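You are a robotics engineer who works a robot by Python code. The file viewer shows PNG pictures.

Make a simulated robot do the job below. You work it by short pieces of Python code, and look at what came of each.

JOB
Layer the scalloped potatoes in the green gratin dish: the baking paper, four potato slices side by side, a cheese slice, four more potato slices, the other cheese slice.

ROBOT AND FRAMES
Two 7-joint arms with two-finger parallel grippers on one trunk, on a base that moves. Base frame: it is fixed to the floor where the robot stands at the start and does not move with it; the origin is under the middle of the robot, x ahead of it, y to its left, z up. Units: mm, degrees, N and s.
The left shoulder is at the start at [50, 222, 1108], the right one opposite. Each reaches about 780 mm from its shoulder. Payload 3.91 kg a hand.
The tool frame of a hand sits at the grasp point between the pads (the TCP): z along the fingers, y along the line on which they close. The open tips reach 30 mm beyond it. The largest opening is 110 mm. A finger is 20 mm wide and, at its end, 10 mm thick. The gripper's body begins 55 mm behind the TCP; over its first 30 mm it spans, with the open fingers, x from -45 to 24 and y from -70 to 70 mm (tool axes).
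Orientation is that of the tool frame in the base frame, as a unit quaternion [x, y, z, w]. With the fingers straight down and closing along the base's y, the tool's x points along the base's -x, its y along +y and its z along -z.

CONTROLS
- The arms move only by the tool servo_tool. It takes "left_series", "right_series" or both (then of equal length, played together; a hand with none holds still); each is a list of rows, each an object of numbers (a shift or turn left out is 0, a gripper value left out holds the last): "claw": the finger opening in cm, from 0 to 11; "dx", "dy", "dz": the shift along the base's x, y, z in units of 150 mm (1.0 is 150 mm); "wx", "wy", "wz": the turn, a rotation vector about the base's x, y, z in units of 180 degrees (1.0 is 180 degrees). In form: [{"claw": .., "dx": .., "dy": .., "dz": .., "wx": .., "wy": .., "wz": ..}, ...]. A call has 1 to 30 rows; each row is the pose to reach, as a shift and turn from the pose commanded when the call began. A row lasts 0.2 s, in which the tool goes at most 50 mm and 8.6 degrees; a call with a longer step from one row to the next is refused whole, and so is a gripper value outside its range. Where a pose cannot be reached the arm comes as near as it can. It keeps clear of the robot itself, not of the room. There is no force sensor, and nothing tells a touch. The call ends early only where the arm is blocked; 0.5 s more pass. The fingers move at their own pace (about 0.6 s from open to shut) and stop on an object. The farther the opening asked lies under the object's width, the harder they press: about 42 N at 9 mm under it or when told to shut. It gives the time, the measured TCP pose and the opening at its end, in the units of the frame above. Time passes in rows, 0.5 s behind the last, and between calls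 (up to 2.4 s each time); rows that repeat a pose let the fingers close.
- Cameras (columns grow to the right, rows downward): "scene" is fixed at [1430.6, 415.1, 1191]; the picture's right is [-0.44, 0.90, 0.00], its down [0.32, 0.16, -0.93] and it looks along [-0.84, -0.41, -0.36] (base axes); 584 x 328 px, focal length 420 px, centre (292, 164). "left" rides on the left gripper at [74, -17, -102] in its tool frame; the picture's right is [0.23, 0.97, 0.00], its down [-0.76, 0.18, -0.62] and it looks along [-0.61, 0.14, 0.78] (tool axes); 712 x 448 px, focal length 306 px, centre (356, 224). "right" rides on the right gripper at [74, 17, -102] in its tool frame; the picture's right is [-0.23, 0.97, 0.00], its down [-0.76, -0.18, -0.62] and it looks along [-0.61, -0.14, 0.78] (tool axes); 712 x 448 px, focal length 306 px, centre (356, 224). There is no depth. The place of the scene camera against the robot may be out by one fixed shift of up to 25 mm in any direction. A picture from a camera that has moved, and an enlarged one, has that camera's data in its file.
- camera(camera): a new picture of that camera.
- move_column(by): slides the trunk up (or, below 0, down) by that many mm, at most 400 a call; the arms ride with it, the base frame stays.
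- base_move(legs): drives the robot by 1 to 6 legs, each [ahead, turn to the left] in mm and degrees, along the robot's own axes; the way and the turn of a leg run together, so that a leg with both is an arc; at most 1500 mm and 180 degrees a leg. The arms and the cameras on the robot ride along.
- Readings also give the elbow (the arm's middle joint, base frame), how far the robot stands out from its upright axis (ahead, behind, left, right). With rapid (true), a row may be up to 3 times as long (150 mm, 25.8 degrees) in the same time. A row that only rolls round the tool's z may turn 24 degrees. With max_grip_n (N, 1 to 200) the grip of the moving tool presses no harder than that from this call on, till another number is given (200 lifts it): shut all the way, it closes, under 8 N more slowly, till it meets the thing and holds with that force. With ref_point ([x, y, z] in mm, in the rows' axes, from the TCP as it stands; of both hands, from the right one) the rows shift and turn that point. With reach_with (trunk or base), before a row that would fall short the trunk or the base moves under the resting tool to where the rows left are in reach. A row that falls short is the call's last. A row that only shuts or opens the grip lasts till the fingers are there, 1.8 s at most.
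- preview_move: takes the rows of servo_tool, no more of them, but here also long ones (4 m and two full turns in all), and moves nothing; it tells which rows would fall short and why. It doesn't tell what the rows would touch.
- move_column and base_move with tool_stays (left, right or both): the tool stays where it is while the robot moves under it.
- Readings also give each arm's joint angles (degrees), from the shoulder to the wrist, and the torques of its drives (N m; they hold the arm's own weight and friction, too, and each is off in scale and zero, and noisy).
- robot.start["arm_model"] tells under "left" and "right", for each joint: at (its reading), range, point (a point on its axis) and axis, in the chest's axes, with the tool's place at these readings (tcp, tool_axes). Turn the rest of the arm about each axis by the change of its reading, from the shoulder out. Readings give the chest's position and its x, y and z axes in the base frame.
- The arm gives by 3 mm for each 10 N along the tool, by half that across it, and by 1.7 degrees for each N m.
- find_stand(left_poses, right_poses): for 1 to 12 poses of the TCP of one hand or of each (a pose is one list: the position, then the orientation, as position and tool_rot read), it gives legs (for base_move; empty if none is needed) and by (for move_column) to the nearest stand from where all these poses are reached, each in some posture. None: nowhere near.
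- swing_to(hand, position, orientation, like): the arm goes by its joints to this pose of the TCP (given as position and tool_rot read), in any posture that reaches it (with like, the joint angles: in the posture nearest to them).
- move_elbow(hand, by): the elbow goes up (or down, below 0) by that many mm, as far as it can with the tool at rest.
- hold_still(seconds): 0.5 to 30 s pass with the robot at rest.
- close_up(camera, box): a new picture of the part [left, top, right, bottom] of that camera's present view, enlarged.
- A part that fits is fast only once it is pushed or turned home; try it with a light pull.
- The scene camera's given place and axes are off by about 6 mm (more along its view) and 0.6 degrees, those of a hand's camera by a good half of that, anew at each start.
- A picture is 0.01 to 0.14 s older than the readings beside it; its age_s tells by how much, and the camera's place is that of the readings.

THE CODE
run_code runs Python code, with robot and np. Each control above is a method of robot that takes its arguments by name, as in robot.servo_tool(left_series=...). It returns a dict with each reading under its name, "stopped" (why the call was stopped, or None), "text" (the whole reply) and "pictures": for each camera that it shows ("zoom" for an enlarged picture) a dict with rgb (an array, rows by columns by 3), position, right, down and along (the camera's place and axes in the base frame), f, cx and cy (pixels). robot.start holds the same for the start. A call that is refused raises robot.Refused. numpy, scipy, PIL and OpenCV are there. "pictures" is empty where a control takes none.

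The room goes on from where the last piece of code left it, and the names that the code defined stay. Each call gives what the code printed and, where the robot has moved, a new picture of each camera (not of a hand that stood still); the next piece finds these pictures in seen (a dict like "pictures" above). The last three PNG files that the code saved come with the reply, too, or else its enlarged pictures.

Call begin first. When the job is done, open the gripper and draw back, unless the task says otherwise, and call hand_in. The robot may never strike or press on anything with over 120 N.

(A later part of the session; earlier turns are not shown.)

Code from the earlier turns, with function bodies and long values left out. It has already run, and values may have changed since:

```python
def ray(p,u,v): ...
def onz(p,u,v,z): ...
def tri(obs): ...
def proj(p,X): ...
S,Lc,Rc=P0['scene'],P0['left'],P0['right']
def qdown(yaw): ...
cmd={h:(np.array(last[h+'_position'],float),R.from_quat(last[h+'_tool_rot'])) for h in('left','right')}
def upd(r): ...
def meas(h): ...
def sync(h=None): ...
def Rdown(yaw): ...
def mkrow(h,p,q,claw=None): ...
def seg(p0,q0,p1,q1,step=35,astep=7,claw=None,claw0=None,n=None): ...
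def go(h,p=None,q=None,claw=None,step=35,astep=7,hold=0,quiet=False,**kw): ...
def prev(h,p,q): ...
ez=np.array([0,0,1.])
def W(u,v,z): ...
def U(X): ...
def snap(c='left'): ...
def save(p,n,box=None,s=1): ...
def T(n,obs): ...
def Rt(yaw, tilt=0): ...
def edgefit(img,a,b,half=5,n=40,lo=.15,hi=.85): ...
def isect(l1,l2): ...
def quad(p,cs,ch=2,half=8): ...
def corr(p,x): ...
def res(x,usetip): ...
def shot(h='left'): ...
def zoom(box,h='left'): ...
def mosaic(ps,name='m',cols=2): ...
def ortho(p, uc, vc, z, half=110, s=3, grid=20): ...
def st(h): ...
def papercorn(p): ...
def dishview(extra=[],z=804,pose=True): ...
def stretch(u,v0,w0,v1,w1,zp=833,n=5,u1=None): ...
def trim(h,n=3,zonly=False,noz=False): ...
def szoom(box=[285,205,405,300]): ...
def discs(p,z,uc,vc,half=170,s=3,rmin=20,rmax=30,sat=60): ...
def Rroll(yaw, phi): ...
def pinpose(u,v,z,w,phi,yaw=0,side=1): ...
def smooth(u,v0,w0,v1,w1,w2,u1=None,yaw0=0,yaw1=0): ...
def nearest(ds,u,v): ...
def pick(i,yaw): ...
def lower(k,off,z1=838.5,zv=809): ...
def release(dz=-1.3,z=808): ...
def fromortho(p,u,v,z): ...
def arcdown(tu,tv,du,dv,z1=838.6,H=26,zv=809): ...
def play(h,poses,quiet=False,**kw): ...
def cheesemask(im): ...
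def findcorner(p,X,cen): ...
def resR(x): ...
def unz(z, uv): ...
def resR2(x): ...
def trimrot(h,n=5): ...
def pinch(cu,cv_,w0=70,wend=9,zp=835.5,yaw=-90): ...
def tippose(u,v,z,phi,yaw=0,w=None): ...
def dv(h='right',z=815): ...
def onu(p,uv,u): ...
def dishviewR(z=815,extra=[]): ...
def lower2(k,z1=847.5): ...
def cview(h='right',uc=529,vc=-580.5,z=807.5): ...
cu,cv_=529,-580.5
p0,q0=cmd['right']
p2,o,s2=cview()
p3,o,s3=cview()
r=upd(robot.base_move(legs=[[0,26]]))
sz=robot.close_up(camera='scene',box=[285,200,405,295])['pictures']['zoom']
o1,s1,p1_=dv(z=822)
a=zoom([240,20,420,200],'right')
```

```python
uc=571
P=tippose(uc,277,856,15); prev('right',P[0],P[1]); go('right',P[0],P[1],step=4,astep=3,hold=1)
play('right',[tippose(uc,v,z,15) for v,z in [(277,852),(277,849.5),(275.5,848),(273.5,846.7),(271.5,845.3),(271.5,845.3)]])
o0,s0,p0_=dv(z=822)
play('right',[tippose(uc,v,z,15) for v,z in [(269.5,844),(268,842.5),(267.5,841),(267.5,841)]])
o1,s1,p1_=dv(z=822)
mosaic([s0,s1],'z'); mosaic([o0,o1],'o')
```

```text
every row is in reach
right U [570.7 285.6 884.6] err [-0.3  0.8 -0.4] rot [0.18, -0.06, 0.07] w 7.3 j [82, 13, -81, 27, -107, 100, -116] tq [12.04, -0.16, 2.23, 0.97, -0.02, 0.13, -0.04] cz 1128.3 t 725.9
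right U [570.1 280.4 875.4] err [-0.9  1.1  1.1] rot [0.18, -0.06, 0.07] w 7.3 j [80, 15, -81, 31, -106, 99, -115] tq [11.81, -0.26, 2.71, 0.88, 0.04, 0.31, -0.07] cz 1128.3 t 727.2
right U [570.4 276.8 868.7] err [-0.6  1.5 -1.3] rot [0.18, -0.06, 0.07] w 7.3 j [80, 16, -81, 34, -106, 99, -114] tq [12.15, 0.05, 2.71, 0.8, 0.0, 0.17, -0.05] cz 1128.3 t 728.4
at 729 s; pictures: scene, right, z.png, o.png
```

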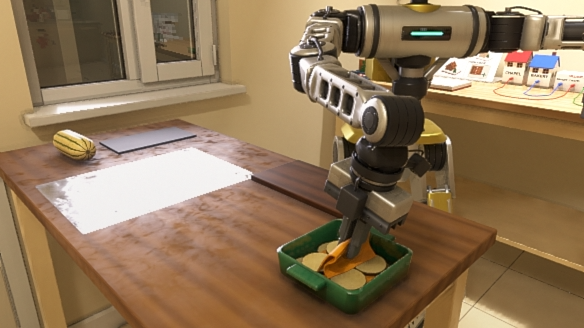

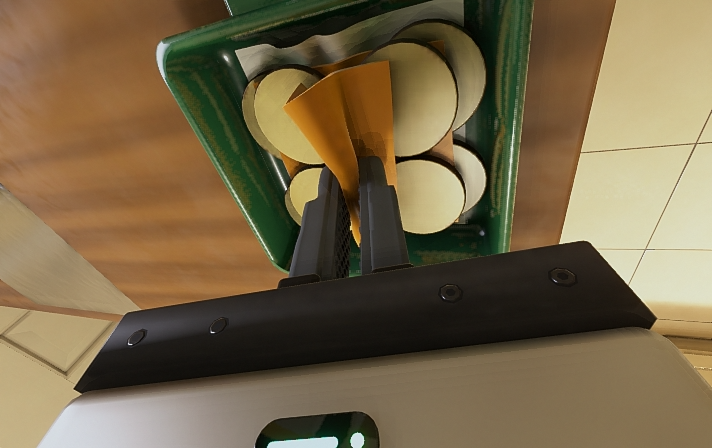

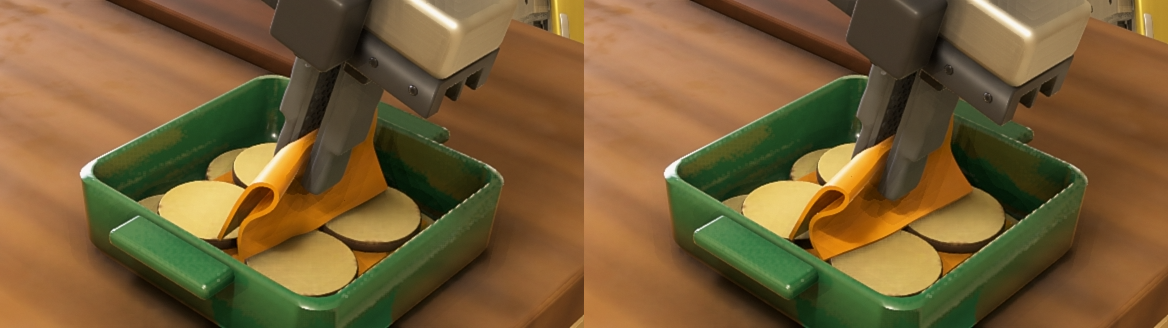

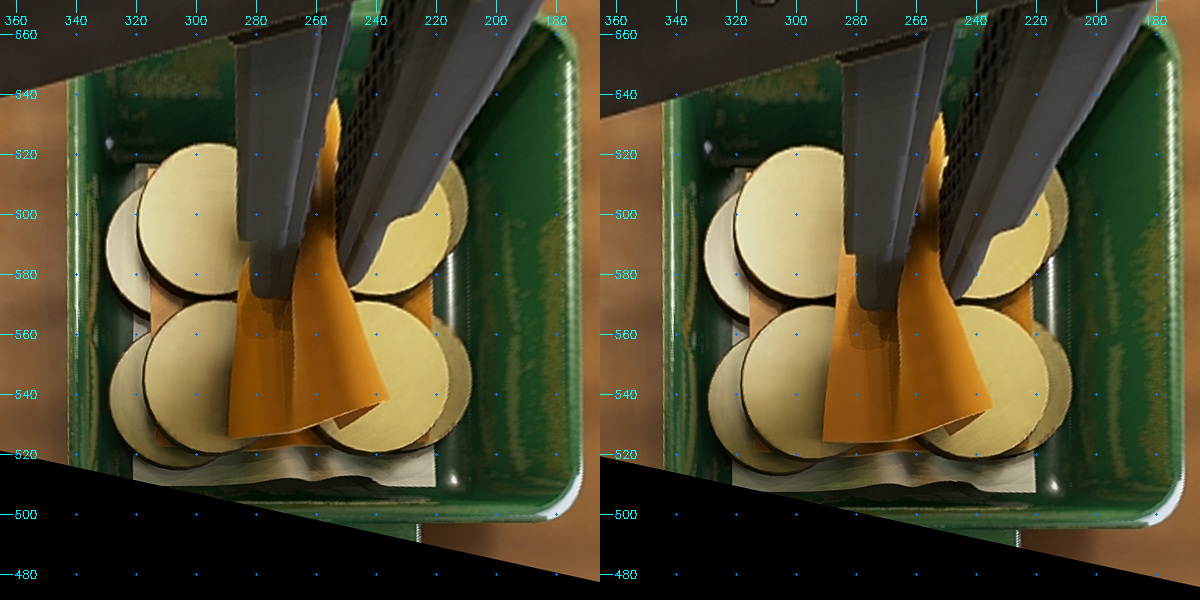

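```python
play('right',[tippose(uc,v,z,ph) for v,z,ph in [(267,839.8,13),(267,839,10),(267.3,838.2,6),(267.6,837.4,2),(268,836.6,-2),(268,836.6,-2)]])
o0,s0,p0_=dv(z=822)
mosaic([s0,zoom([240,20,420,200],'right')],'z'); mosaic([o0],'o',1)
```

```text
right U [571.5 268.4 866.1] err [ 0.5  1.4 -0.5] rot [-0.27, -0.07, 0.11] w 7.3 j [75, 34, -75, 61, -104, 87, -105] tq [10.5, 0.65, 4.33, 1.31, 0.09, -0.05, -0.07] cz 1128.3 t 730.0
at 730 s; pictures: scene, right, z.png, o.png
```

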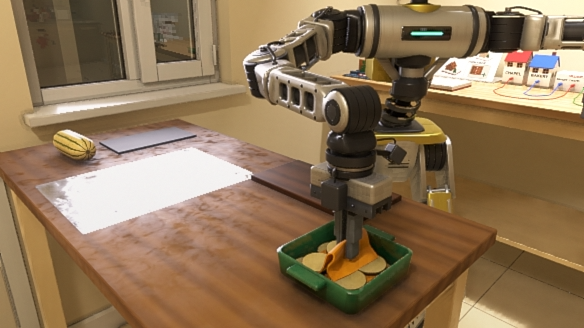

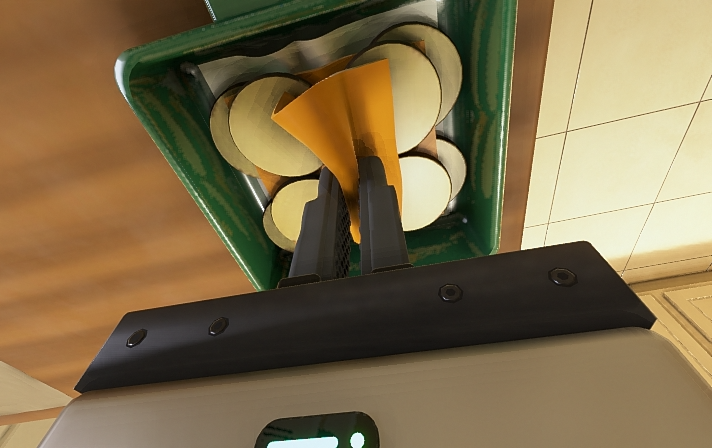

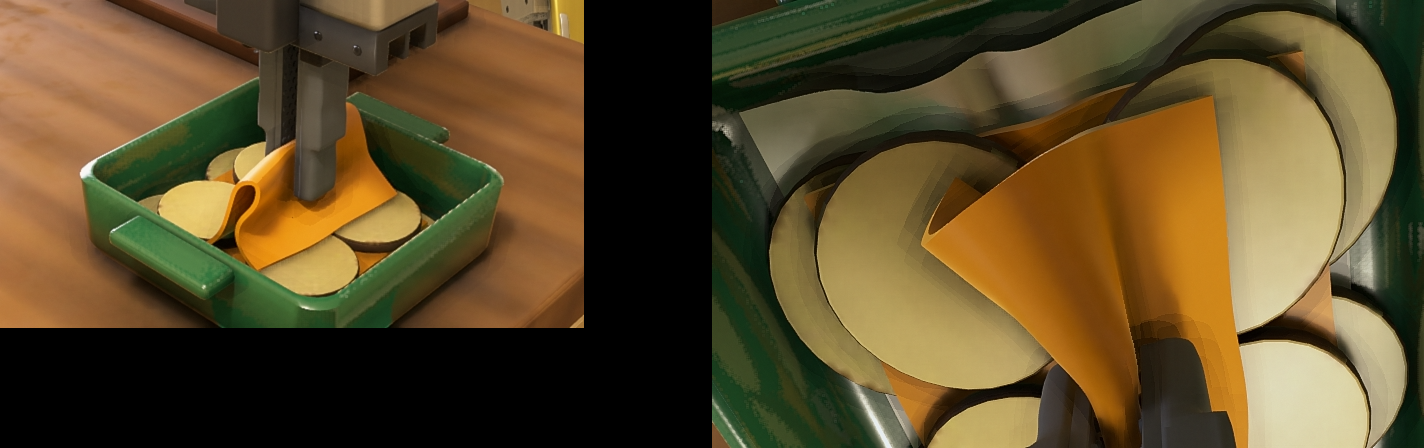

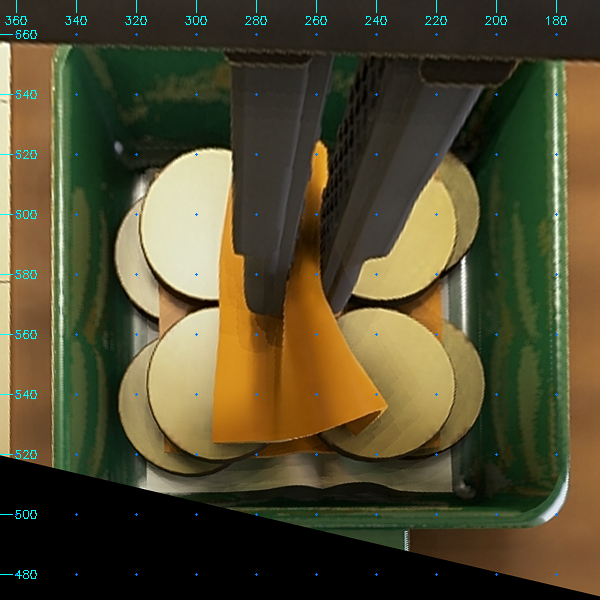

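```python
play('right',[tippose(uc,v,z,ph) for v,z,ph in [(269.5,836.3,-5),(271,836,-8),(272.5,835.5,-11),(274,835,-14),(274,835,-14)]])
o0,s0,p0_=dv(z=822)
mosaic([s0,zoom([240,20,420,200],'right')],'z'); mosaic([o0],'o',1)
```

```text
right U [570.5 268.  863.9] err [-0.5  1.2 -0.2] rot [-0.03, -0.12, -0.04] w 7.3 j [70, 41, -71, 71, -103, 76, -104] tq [10.33, 0.55, 4.94, 1.45, 0.16, -0.31, -0.14] cz 1128.3 t 731.2
at 731 s; pictures: scene, right, z.png, o.png
```

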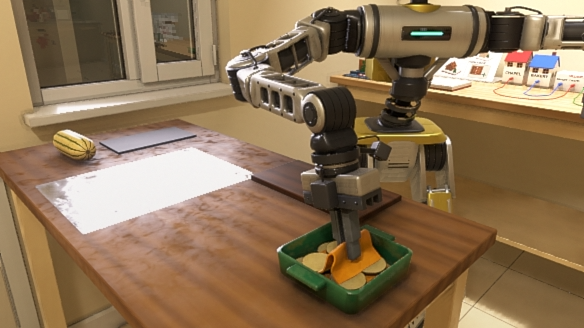

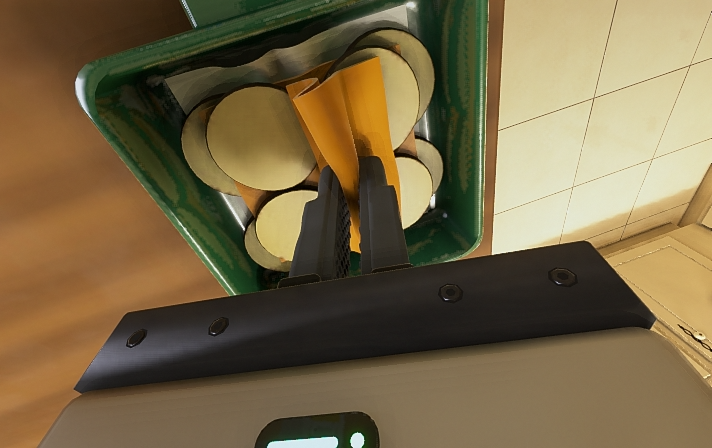

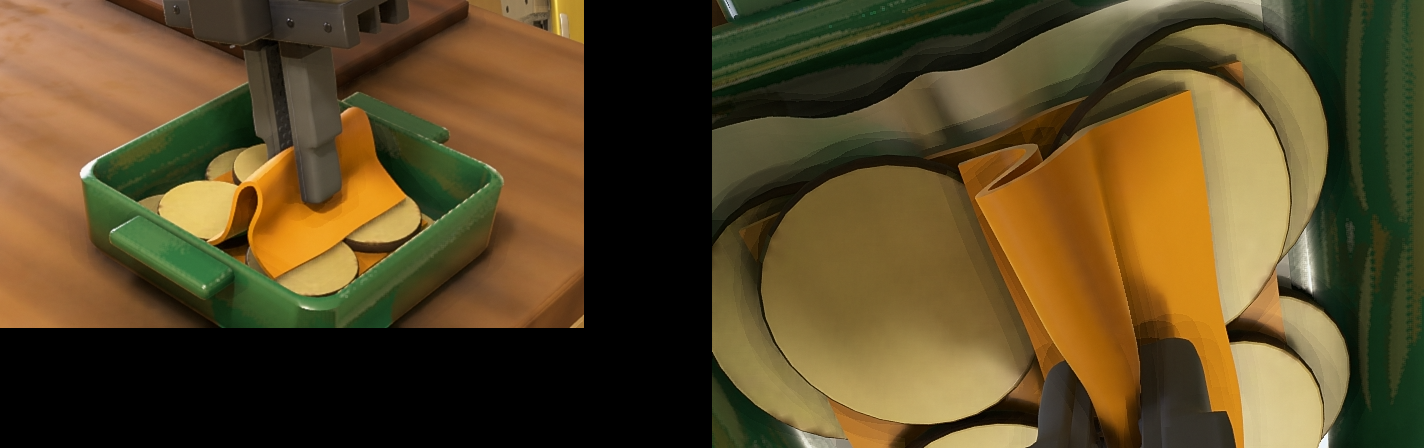

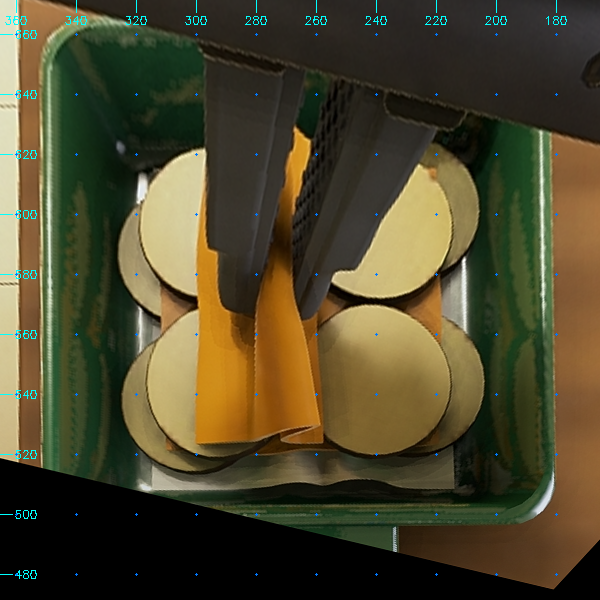

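```python
play('right',[tippose(uc,v,z,ph) for v,z,ph in [(272.5,834.3,-12),(271,833.7,-9),(269.5,833.2,-6),(268,832.7,-3),(266.5,832.2,0),(266,831.5,0),(266,831.5,0)]])
o0,s0,p0_=dv(z=822)
p0,q0=cmd['right']
play('right',[(p0,q0,w) for w in (11,16,22,28,35)])
o1,s1,p1_=dv(z=822)
mosaic([s0,s1],'z'); mosaic([o0,o1],'o')
```

```text
right U [571.6 268.1 861. ] err [ 0.6  2.1 -0.5] rot [0.04, 0.23, 0.0] w 7.3 j [75, 32, -76, 58, -104, 88, -105] tq [11.23, 0.67, 4.19, 1.6, 0.05, -0.07, -0.06] cz 1128.3 t 732.6
right U [571.6 268.2 861. ] err [ 0.6  2.2 -0.5] rot [0.02, 0.11, 0.0] w 35.6 j [75, 32, -76, 58, -104, 88, -105] tq [11.08, 0.3, 4.3, 1.04, 0.08, -0.03, -0.11] cz 1128.3 t 734.0
at 734 s; pictures: scene, right, z.png, o.png
```

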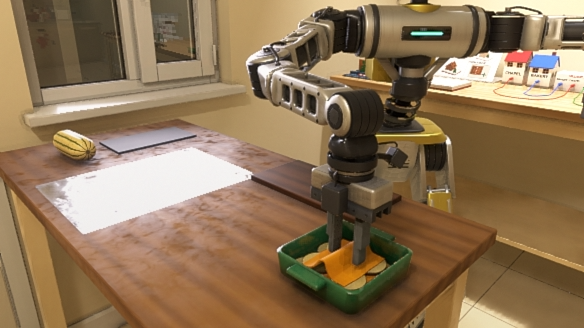

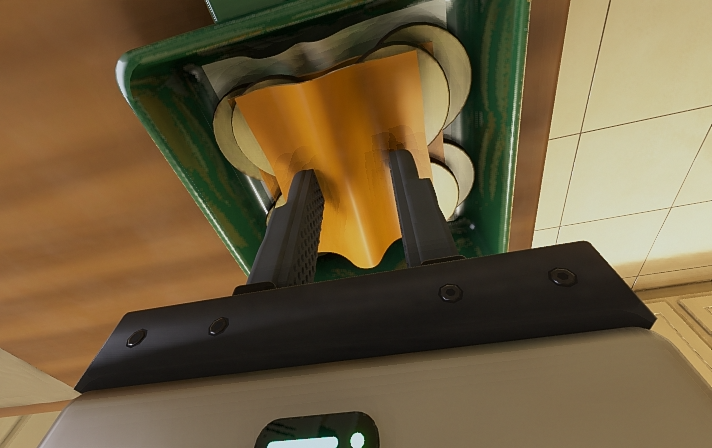

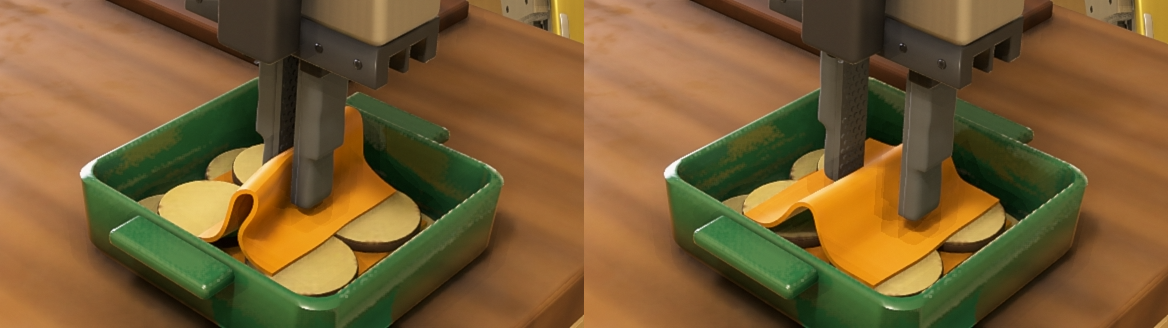

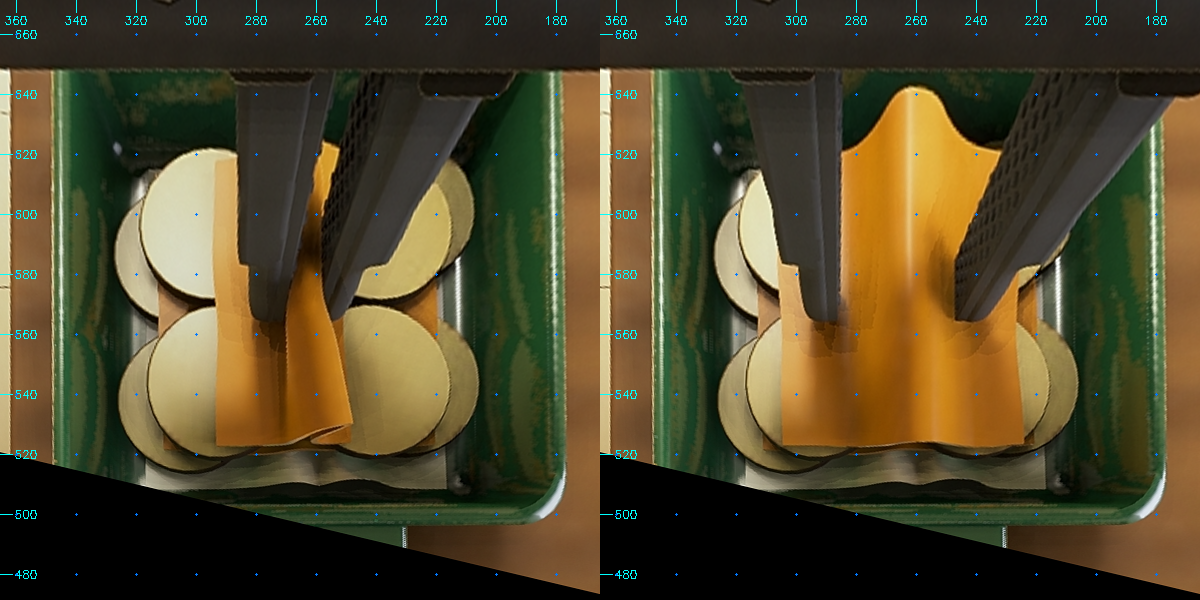

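```python
p0,q0=cmd['right']
play('right',[(p0,q0,w) for w in (42,50,58)])
go('right',W(571,266,890),step=6,quiet=True)
p=dishviewR(z=824)
```

```text
right U [571.6 268.2 861. ] err [ 0.6  2.2 -0.5] rot [0.02, 0.11, 0.0] w 58.1 j [75, 32, -76, 58, -104, 88, -105] tq [11.19, 0.39, 4.35, 1.16, 0.07, -0.01, -0.08] cz 1128.3 t 735.4
at 738 s; pictures: scene, right, o.png, z.png
```

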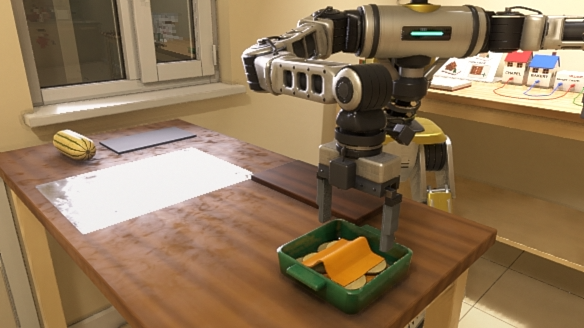

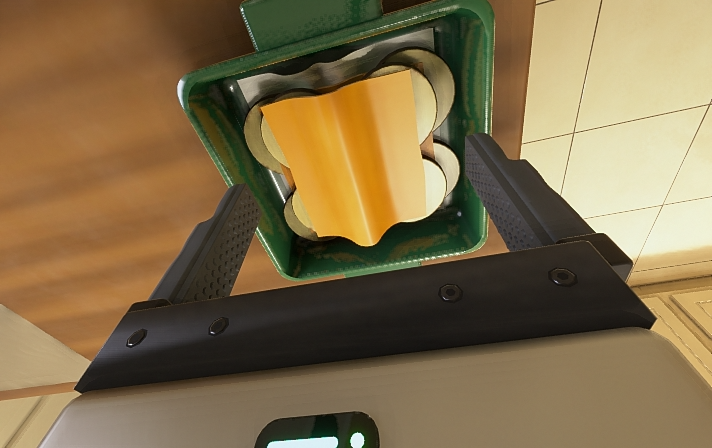

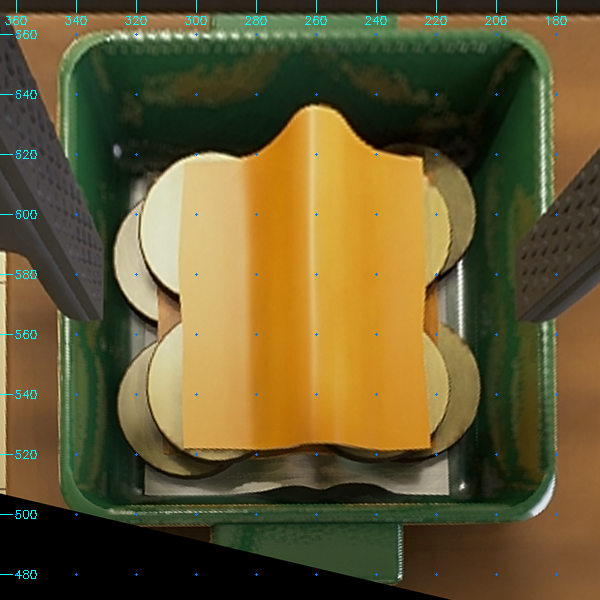

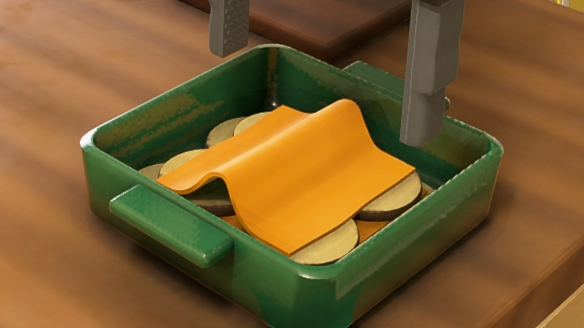

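```python
go('right',W(570.5,262,895),Rt(-90),claw=44,step=10,hold=1)
go('right',W(570.5,262,876),step=5,hold=1)
go('right',W(570.5,263.5,863),step=1.5,hold=1)
o0,s0,p0_=dv(z=824)
go('right',W(571,265,855),step=1.2,hold=1)
o1,s1,p1_=dv(z=824)
mosaic([s0,s1],'z'); mosaic([o0,o1],'o')
```

```text
right U [571.5 264.  893.8] err [ 1.   2.  -1.2] rot [0.19, 0.13, 0.16] w 44.2 j [75, 33, -70, 62, -106, 94, -15] tq [11.43, -0.02, 4.31, 1.27, 0.06, -0.1, -0.15] cz 1128.3 t 741.0
right U [570.1 263.5 875.7] err [-0.4  1.5 -0.3] rot [0.19, 0.13, 0.32] w 44.2 j [74, 33, -71, 61, -107, 92, -15] tq [10.7, 0.38, 4.32, 1.36, 0.03, -0.09, -0.08] cz 1128.3 t 742.4
right U [570.7 264.  863.5] err [0.2 0.5 0.5] rot [0.16, -0.03, 0.16] w 44.2 j [73, 33, -71, 60, -107, 90, -16] tq [10.66, 0.95, 4.22, 1.94, 0.04, 0.02, -0.03] cz 1128.3 t 744.8
right U [571.1 266.6 853.6] err [ 0.1  1.6 -1.4] rot [0.19, 0.13, 0.32] w 44.1 j [72, 32, -72, 58, -107, 89, -16] tq [10.83, 0.92, 4.12, 1.96, 0.04, -0.06, -0.07] cz 1128.3 t 746.5
at 747 s; pictures: scene, right, z.png, o.png
```

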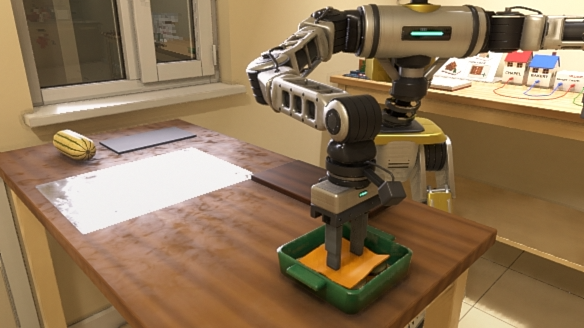

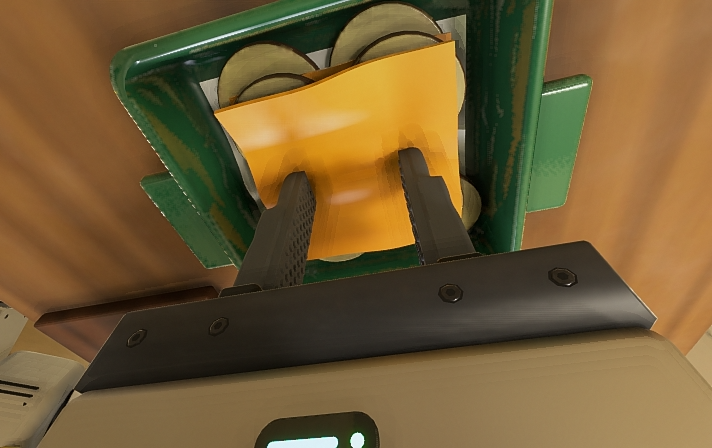

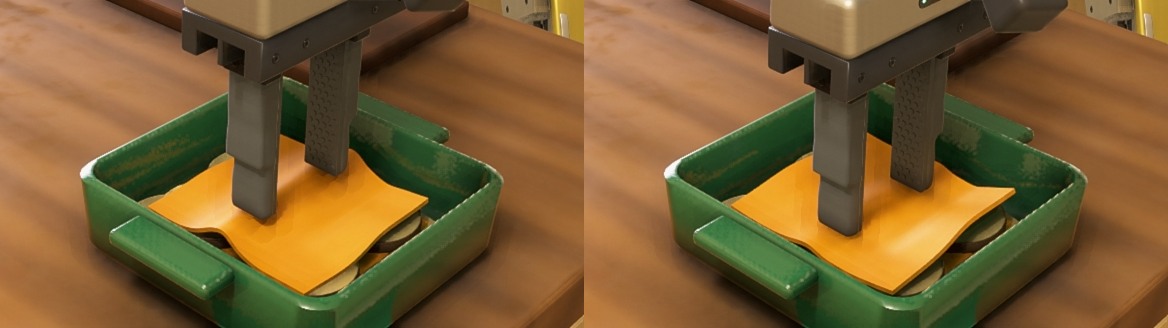

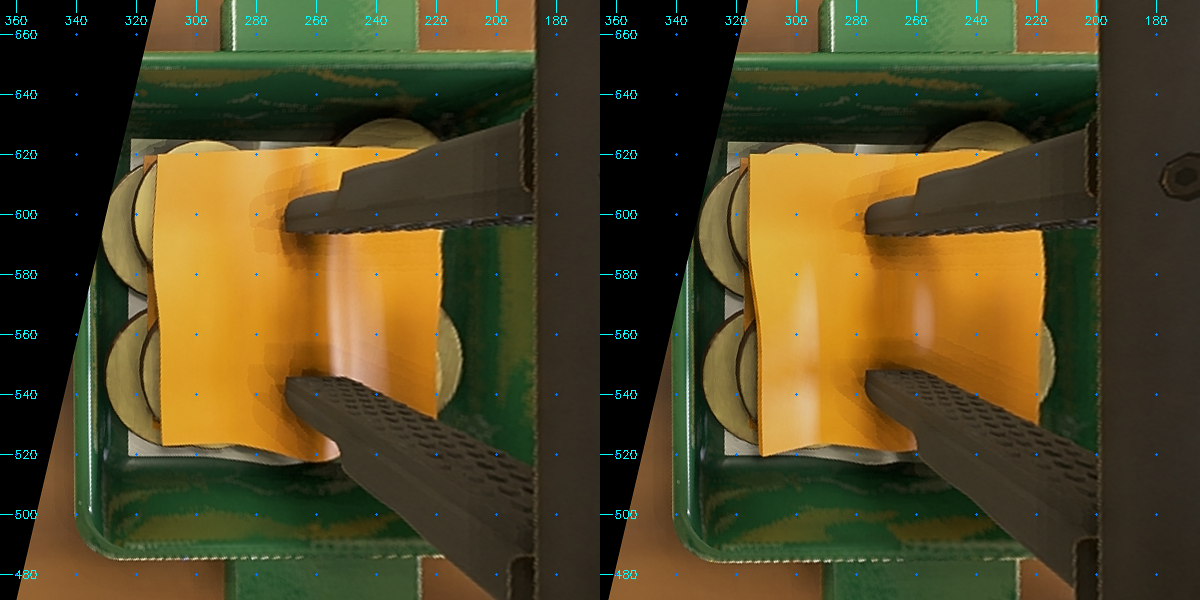

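```python
go('right',W(571,265,853),step=1,hold=8)
go('right',W(571,265,895),step=4,quiet=True)
p=dishviewR(z=824)
```

```text
right U [571.3 265.2 853. ] err [0.3 0.2 0. ] rot [0.19, 0.13, 0.16] w 44.1 j [72, 32, -72, 58, -107, 89, -16] tq [10.7, 0.56, 3.97, 1.57, 0.03, -0.02, -0.09] cz 1128.3 t 748.6
at 755 s; pictures: scene, right, o.png, z.png
```

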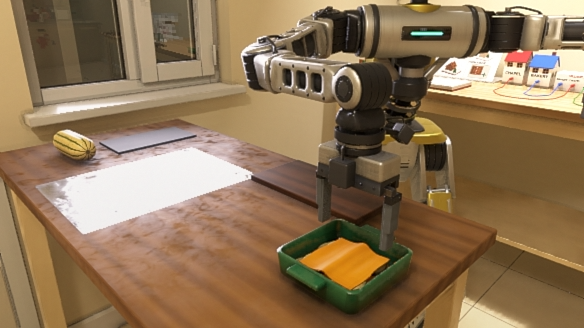

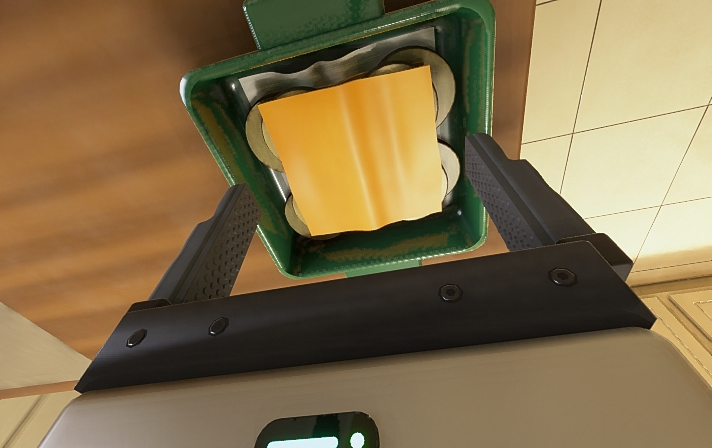

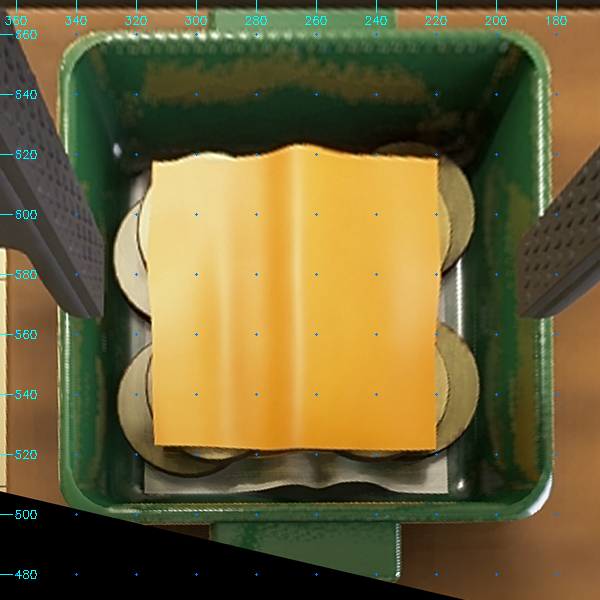

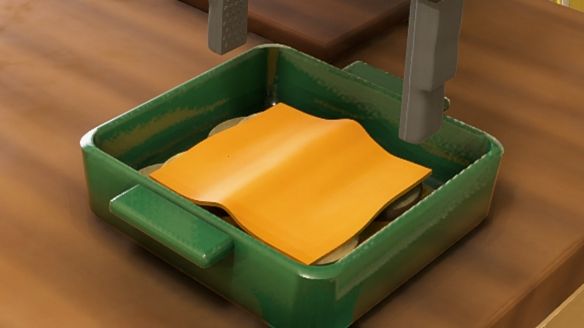

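```python
go('right',W(570.5,266,895),Rt(-90),claw=62,step=10,hold=1,quiet=True)
go('right',W(570.5,266,864),step=5,quiet=True)
go('right',W(570.5,266,852),step=1.5,hold=8)
go('right',W(570.5,266,895),step=4,quiet=True)
go('right',W(571,300,905),Rt(-90),claw=110,step=12,hold=3,quiet=True)
a=zoom([190,20,500,270],'right')
go('right',W(540,266,900),Rt(0),claw=110,step=12,hold=3,quiet=True)
b=zoom([190,30,510,290],'right'); p=shot('right')
mosaic([a,b],'m'); mosaic([ortho(p,571.5,265.5,825,half=100),ortho(p,571.5,265.5,839,half=100)],'o'); mosaic([szoom([275,205,415,310])],'z',1)
```

```text
right U [570.7 266.8 852. ] err [0.2 0.8 0. ] rot [0.03, 0.16, 0.07] w 62.2 j [71, 31, -70, 58, -108, 90, -17] tq [10.2, 0.73, 3.58, 1.52, 0.07, -0.02, -0.09] cz 1128.7 t 762.5
at 770 s; pictures: scene, right, m.png, o.png, z.png
```

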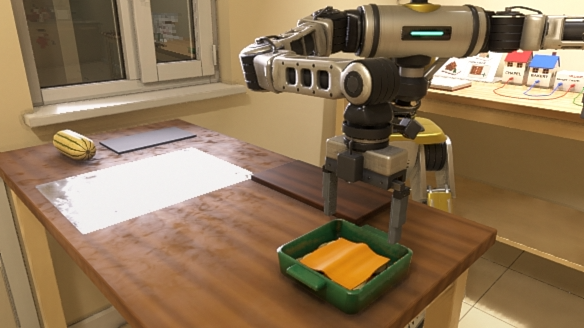

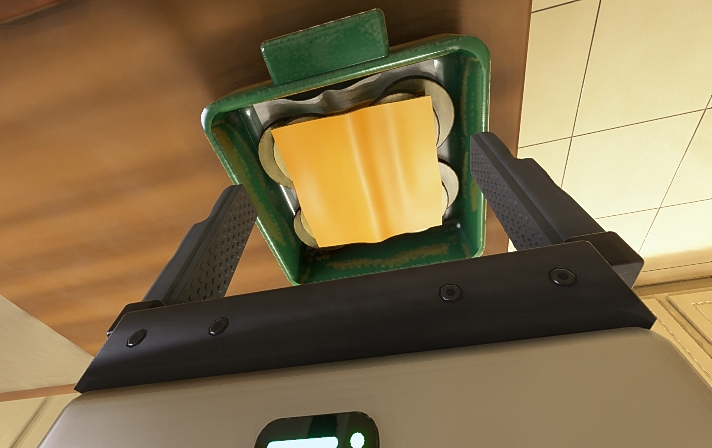

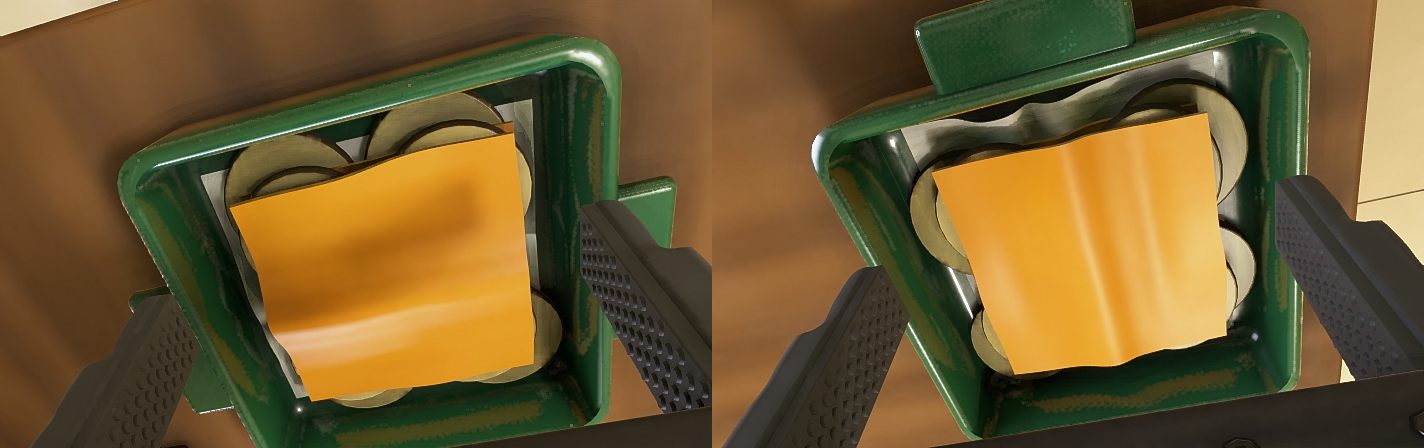

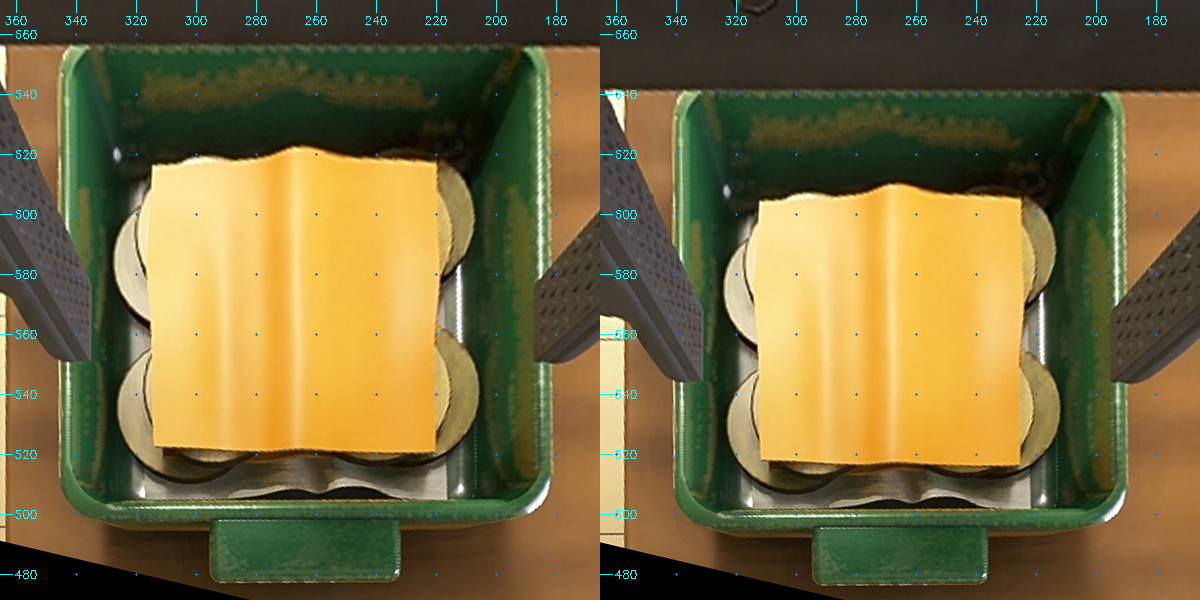

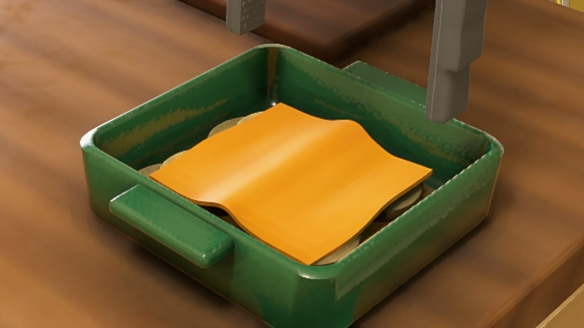

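```python
go('right',W(520,240,1010),step=20,quiet=True)
go('right',W(470,60,1040),Rt(0),claw=110,step=25)
go('left',claw=110,hold=2)
upd(robot.hold_still(seconds=5))
f=robot.camera(camera='scene')['pictures']['scene']
mosaic([S,f],'m'); mosaic([szoom([275,205,415,310])],'z',1)
```

```text
right U [ 471.    61.3 1037.9] err [ 1.   1.3 -2.1] rot [0.09, -0.13, 0.12] w 109.6 j [83, 73, -62, 119, -81, 110, -83] tq [6.27, 0.11, 4.28, -1.79, 0.12, 0.09, -0.1] cz 1128.7 t 773.5
left U [  30.5  467.9 1018.1] err [0. 0. 0.] rot [0.0, 0.0, 0.11] w 110.1 j [91, 66, -75, 117, 98, -104, 52] tq [5.94, -0.36, 3.03, -0.29, -0.02, 0.04, -0.03] cz 1128.7 t 774.4
at 779 s; pictures: scene, right, left, m.png, z.png
```

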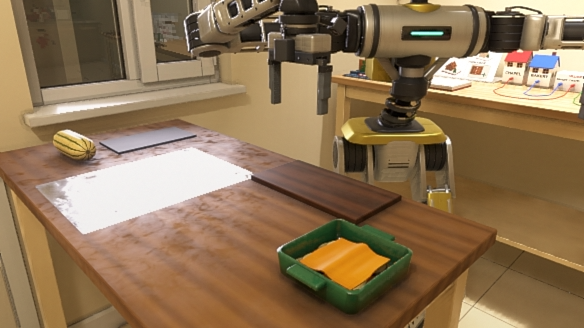

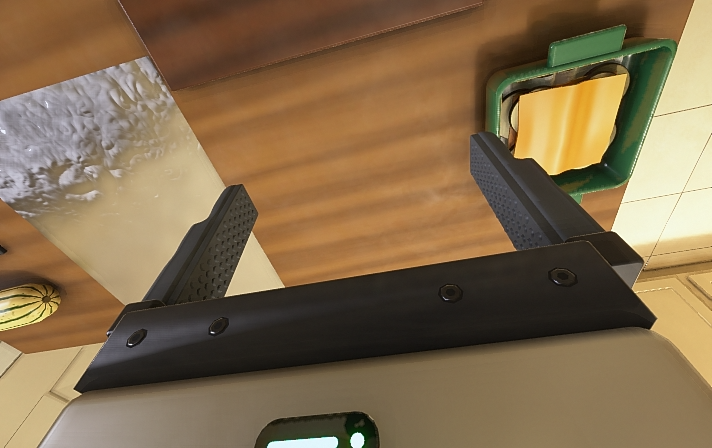

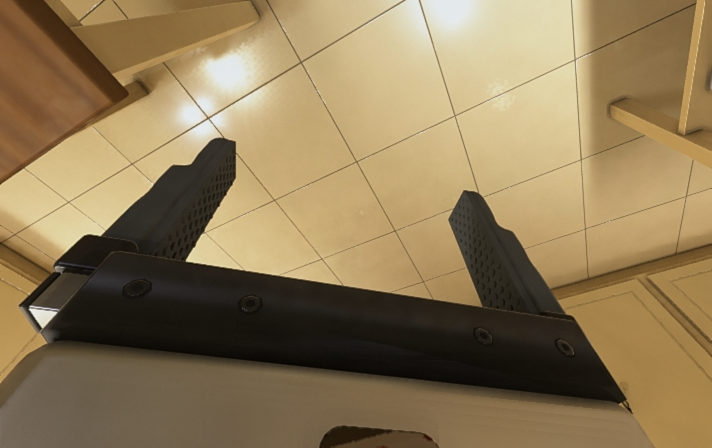

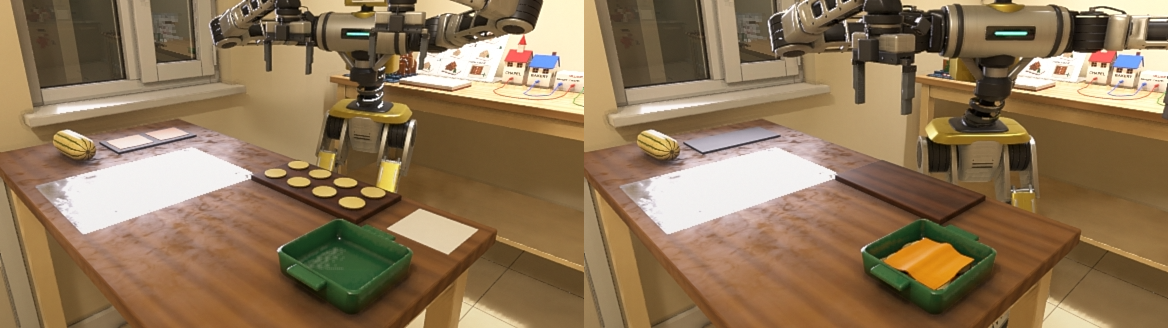

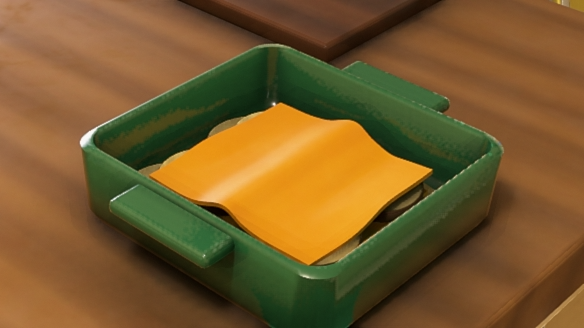

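Request:
hand_in()

```text
Handed in.
```

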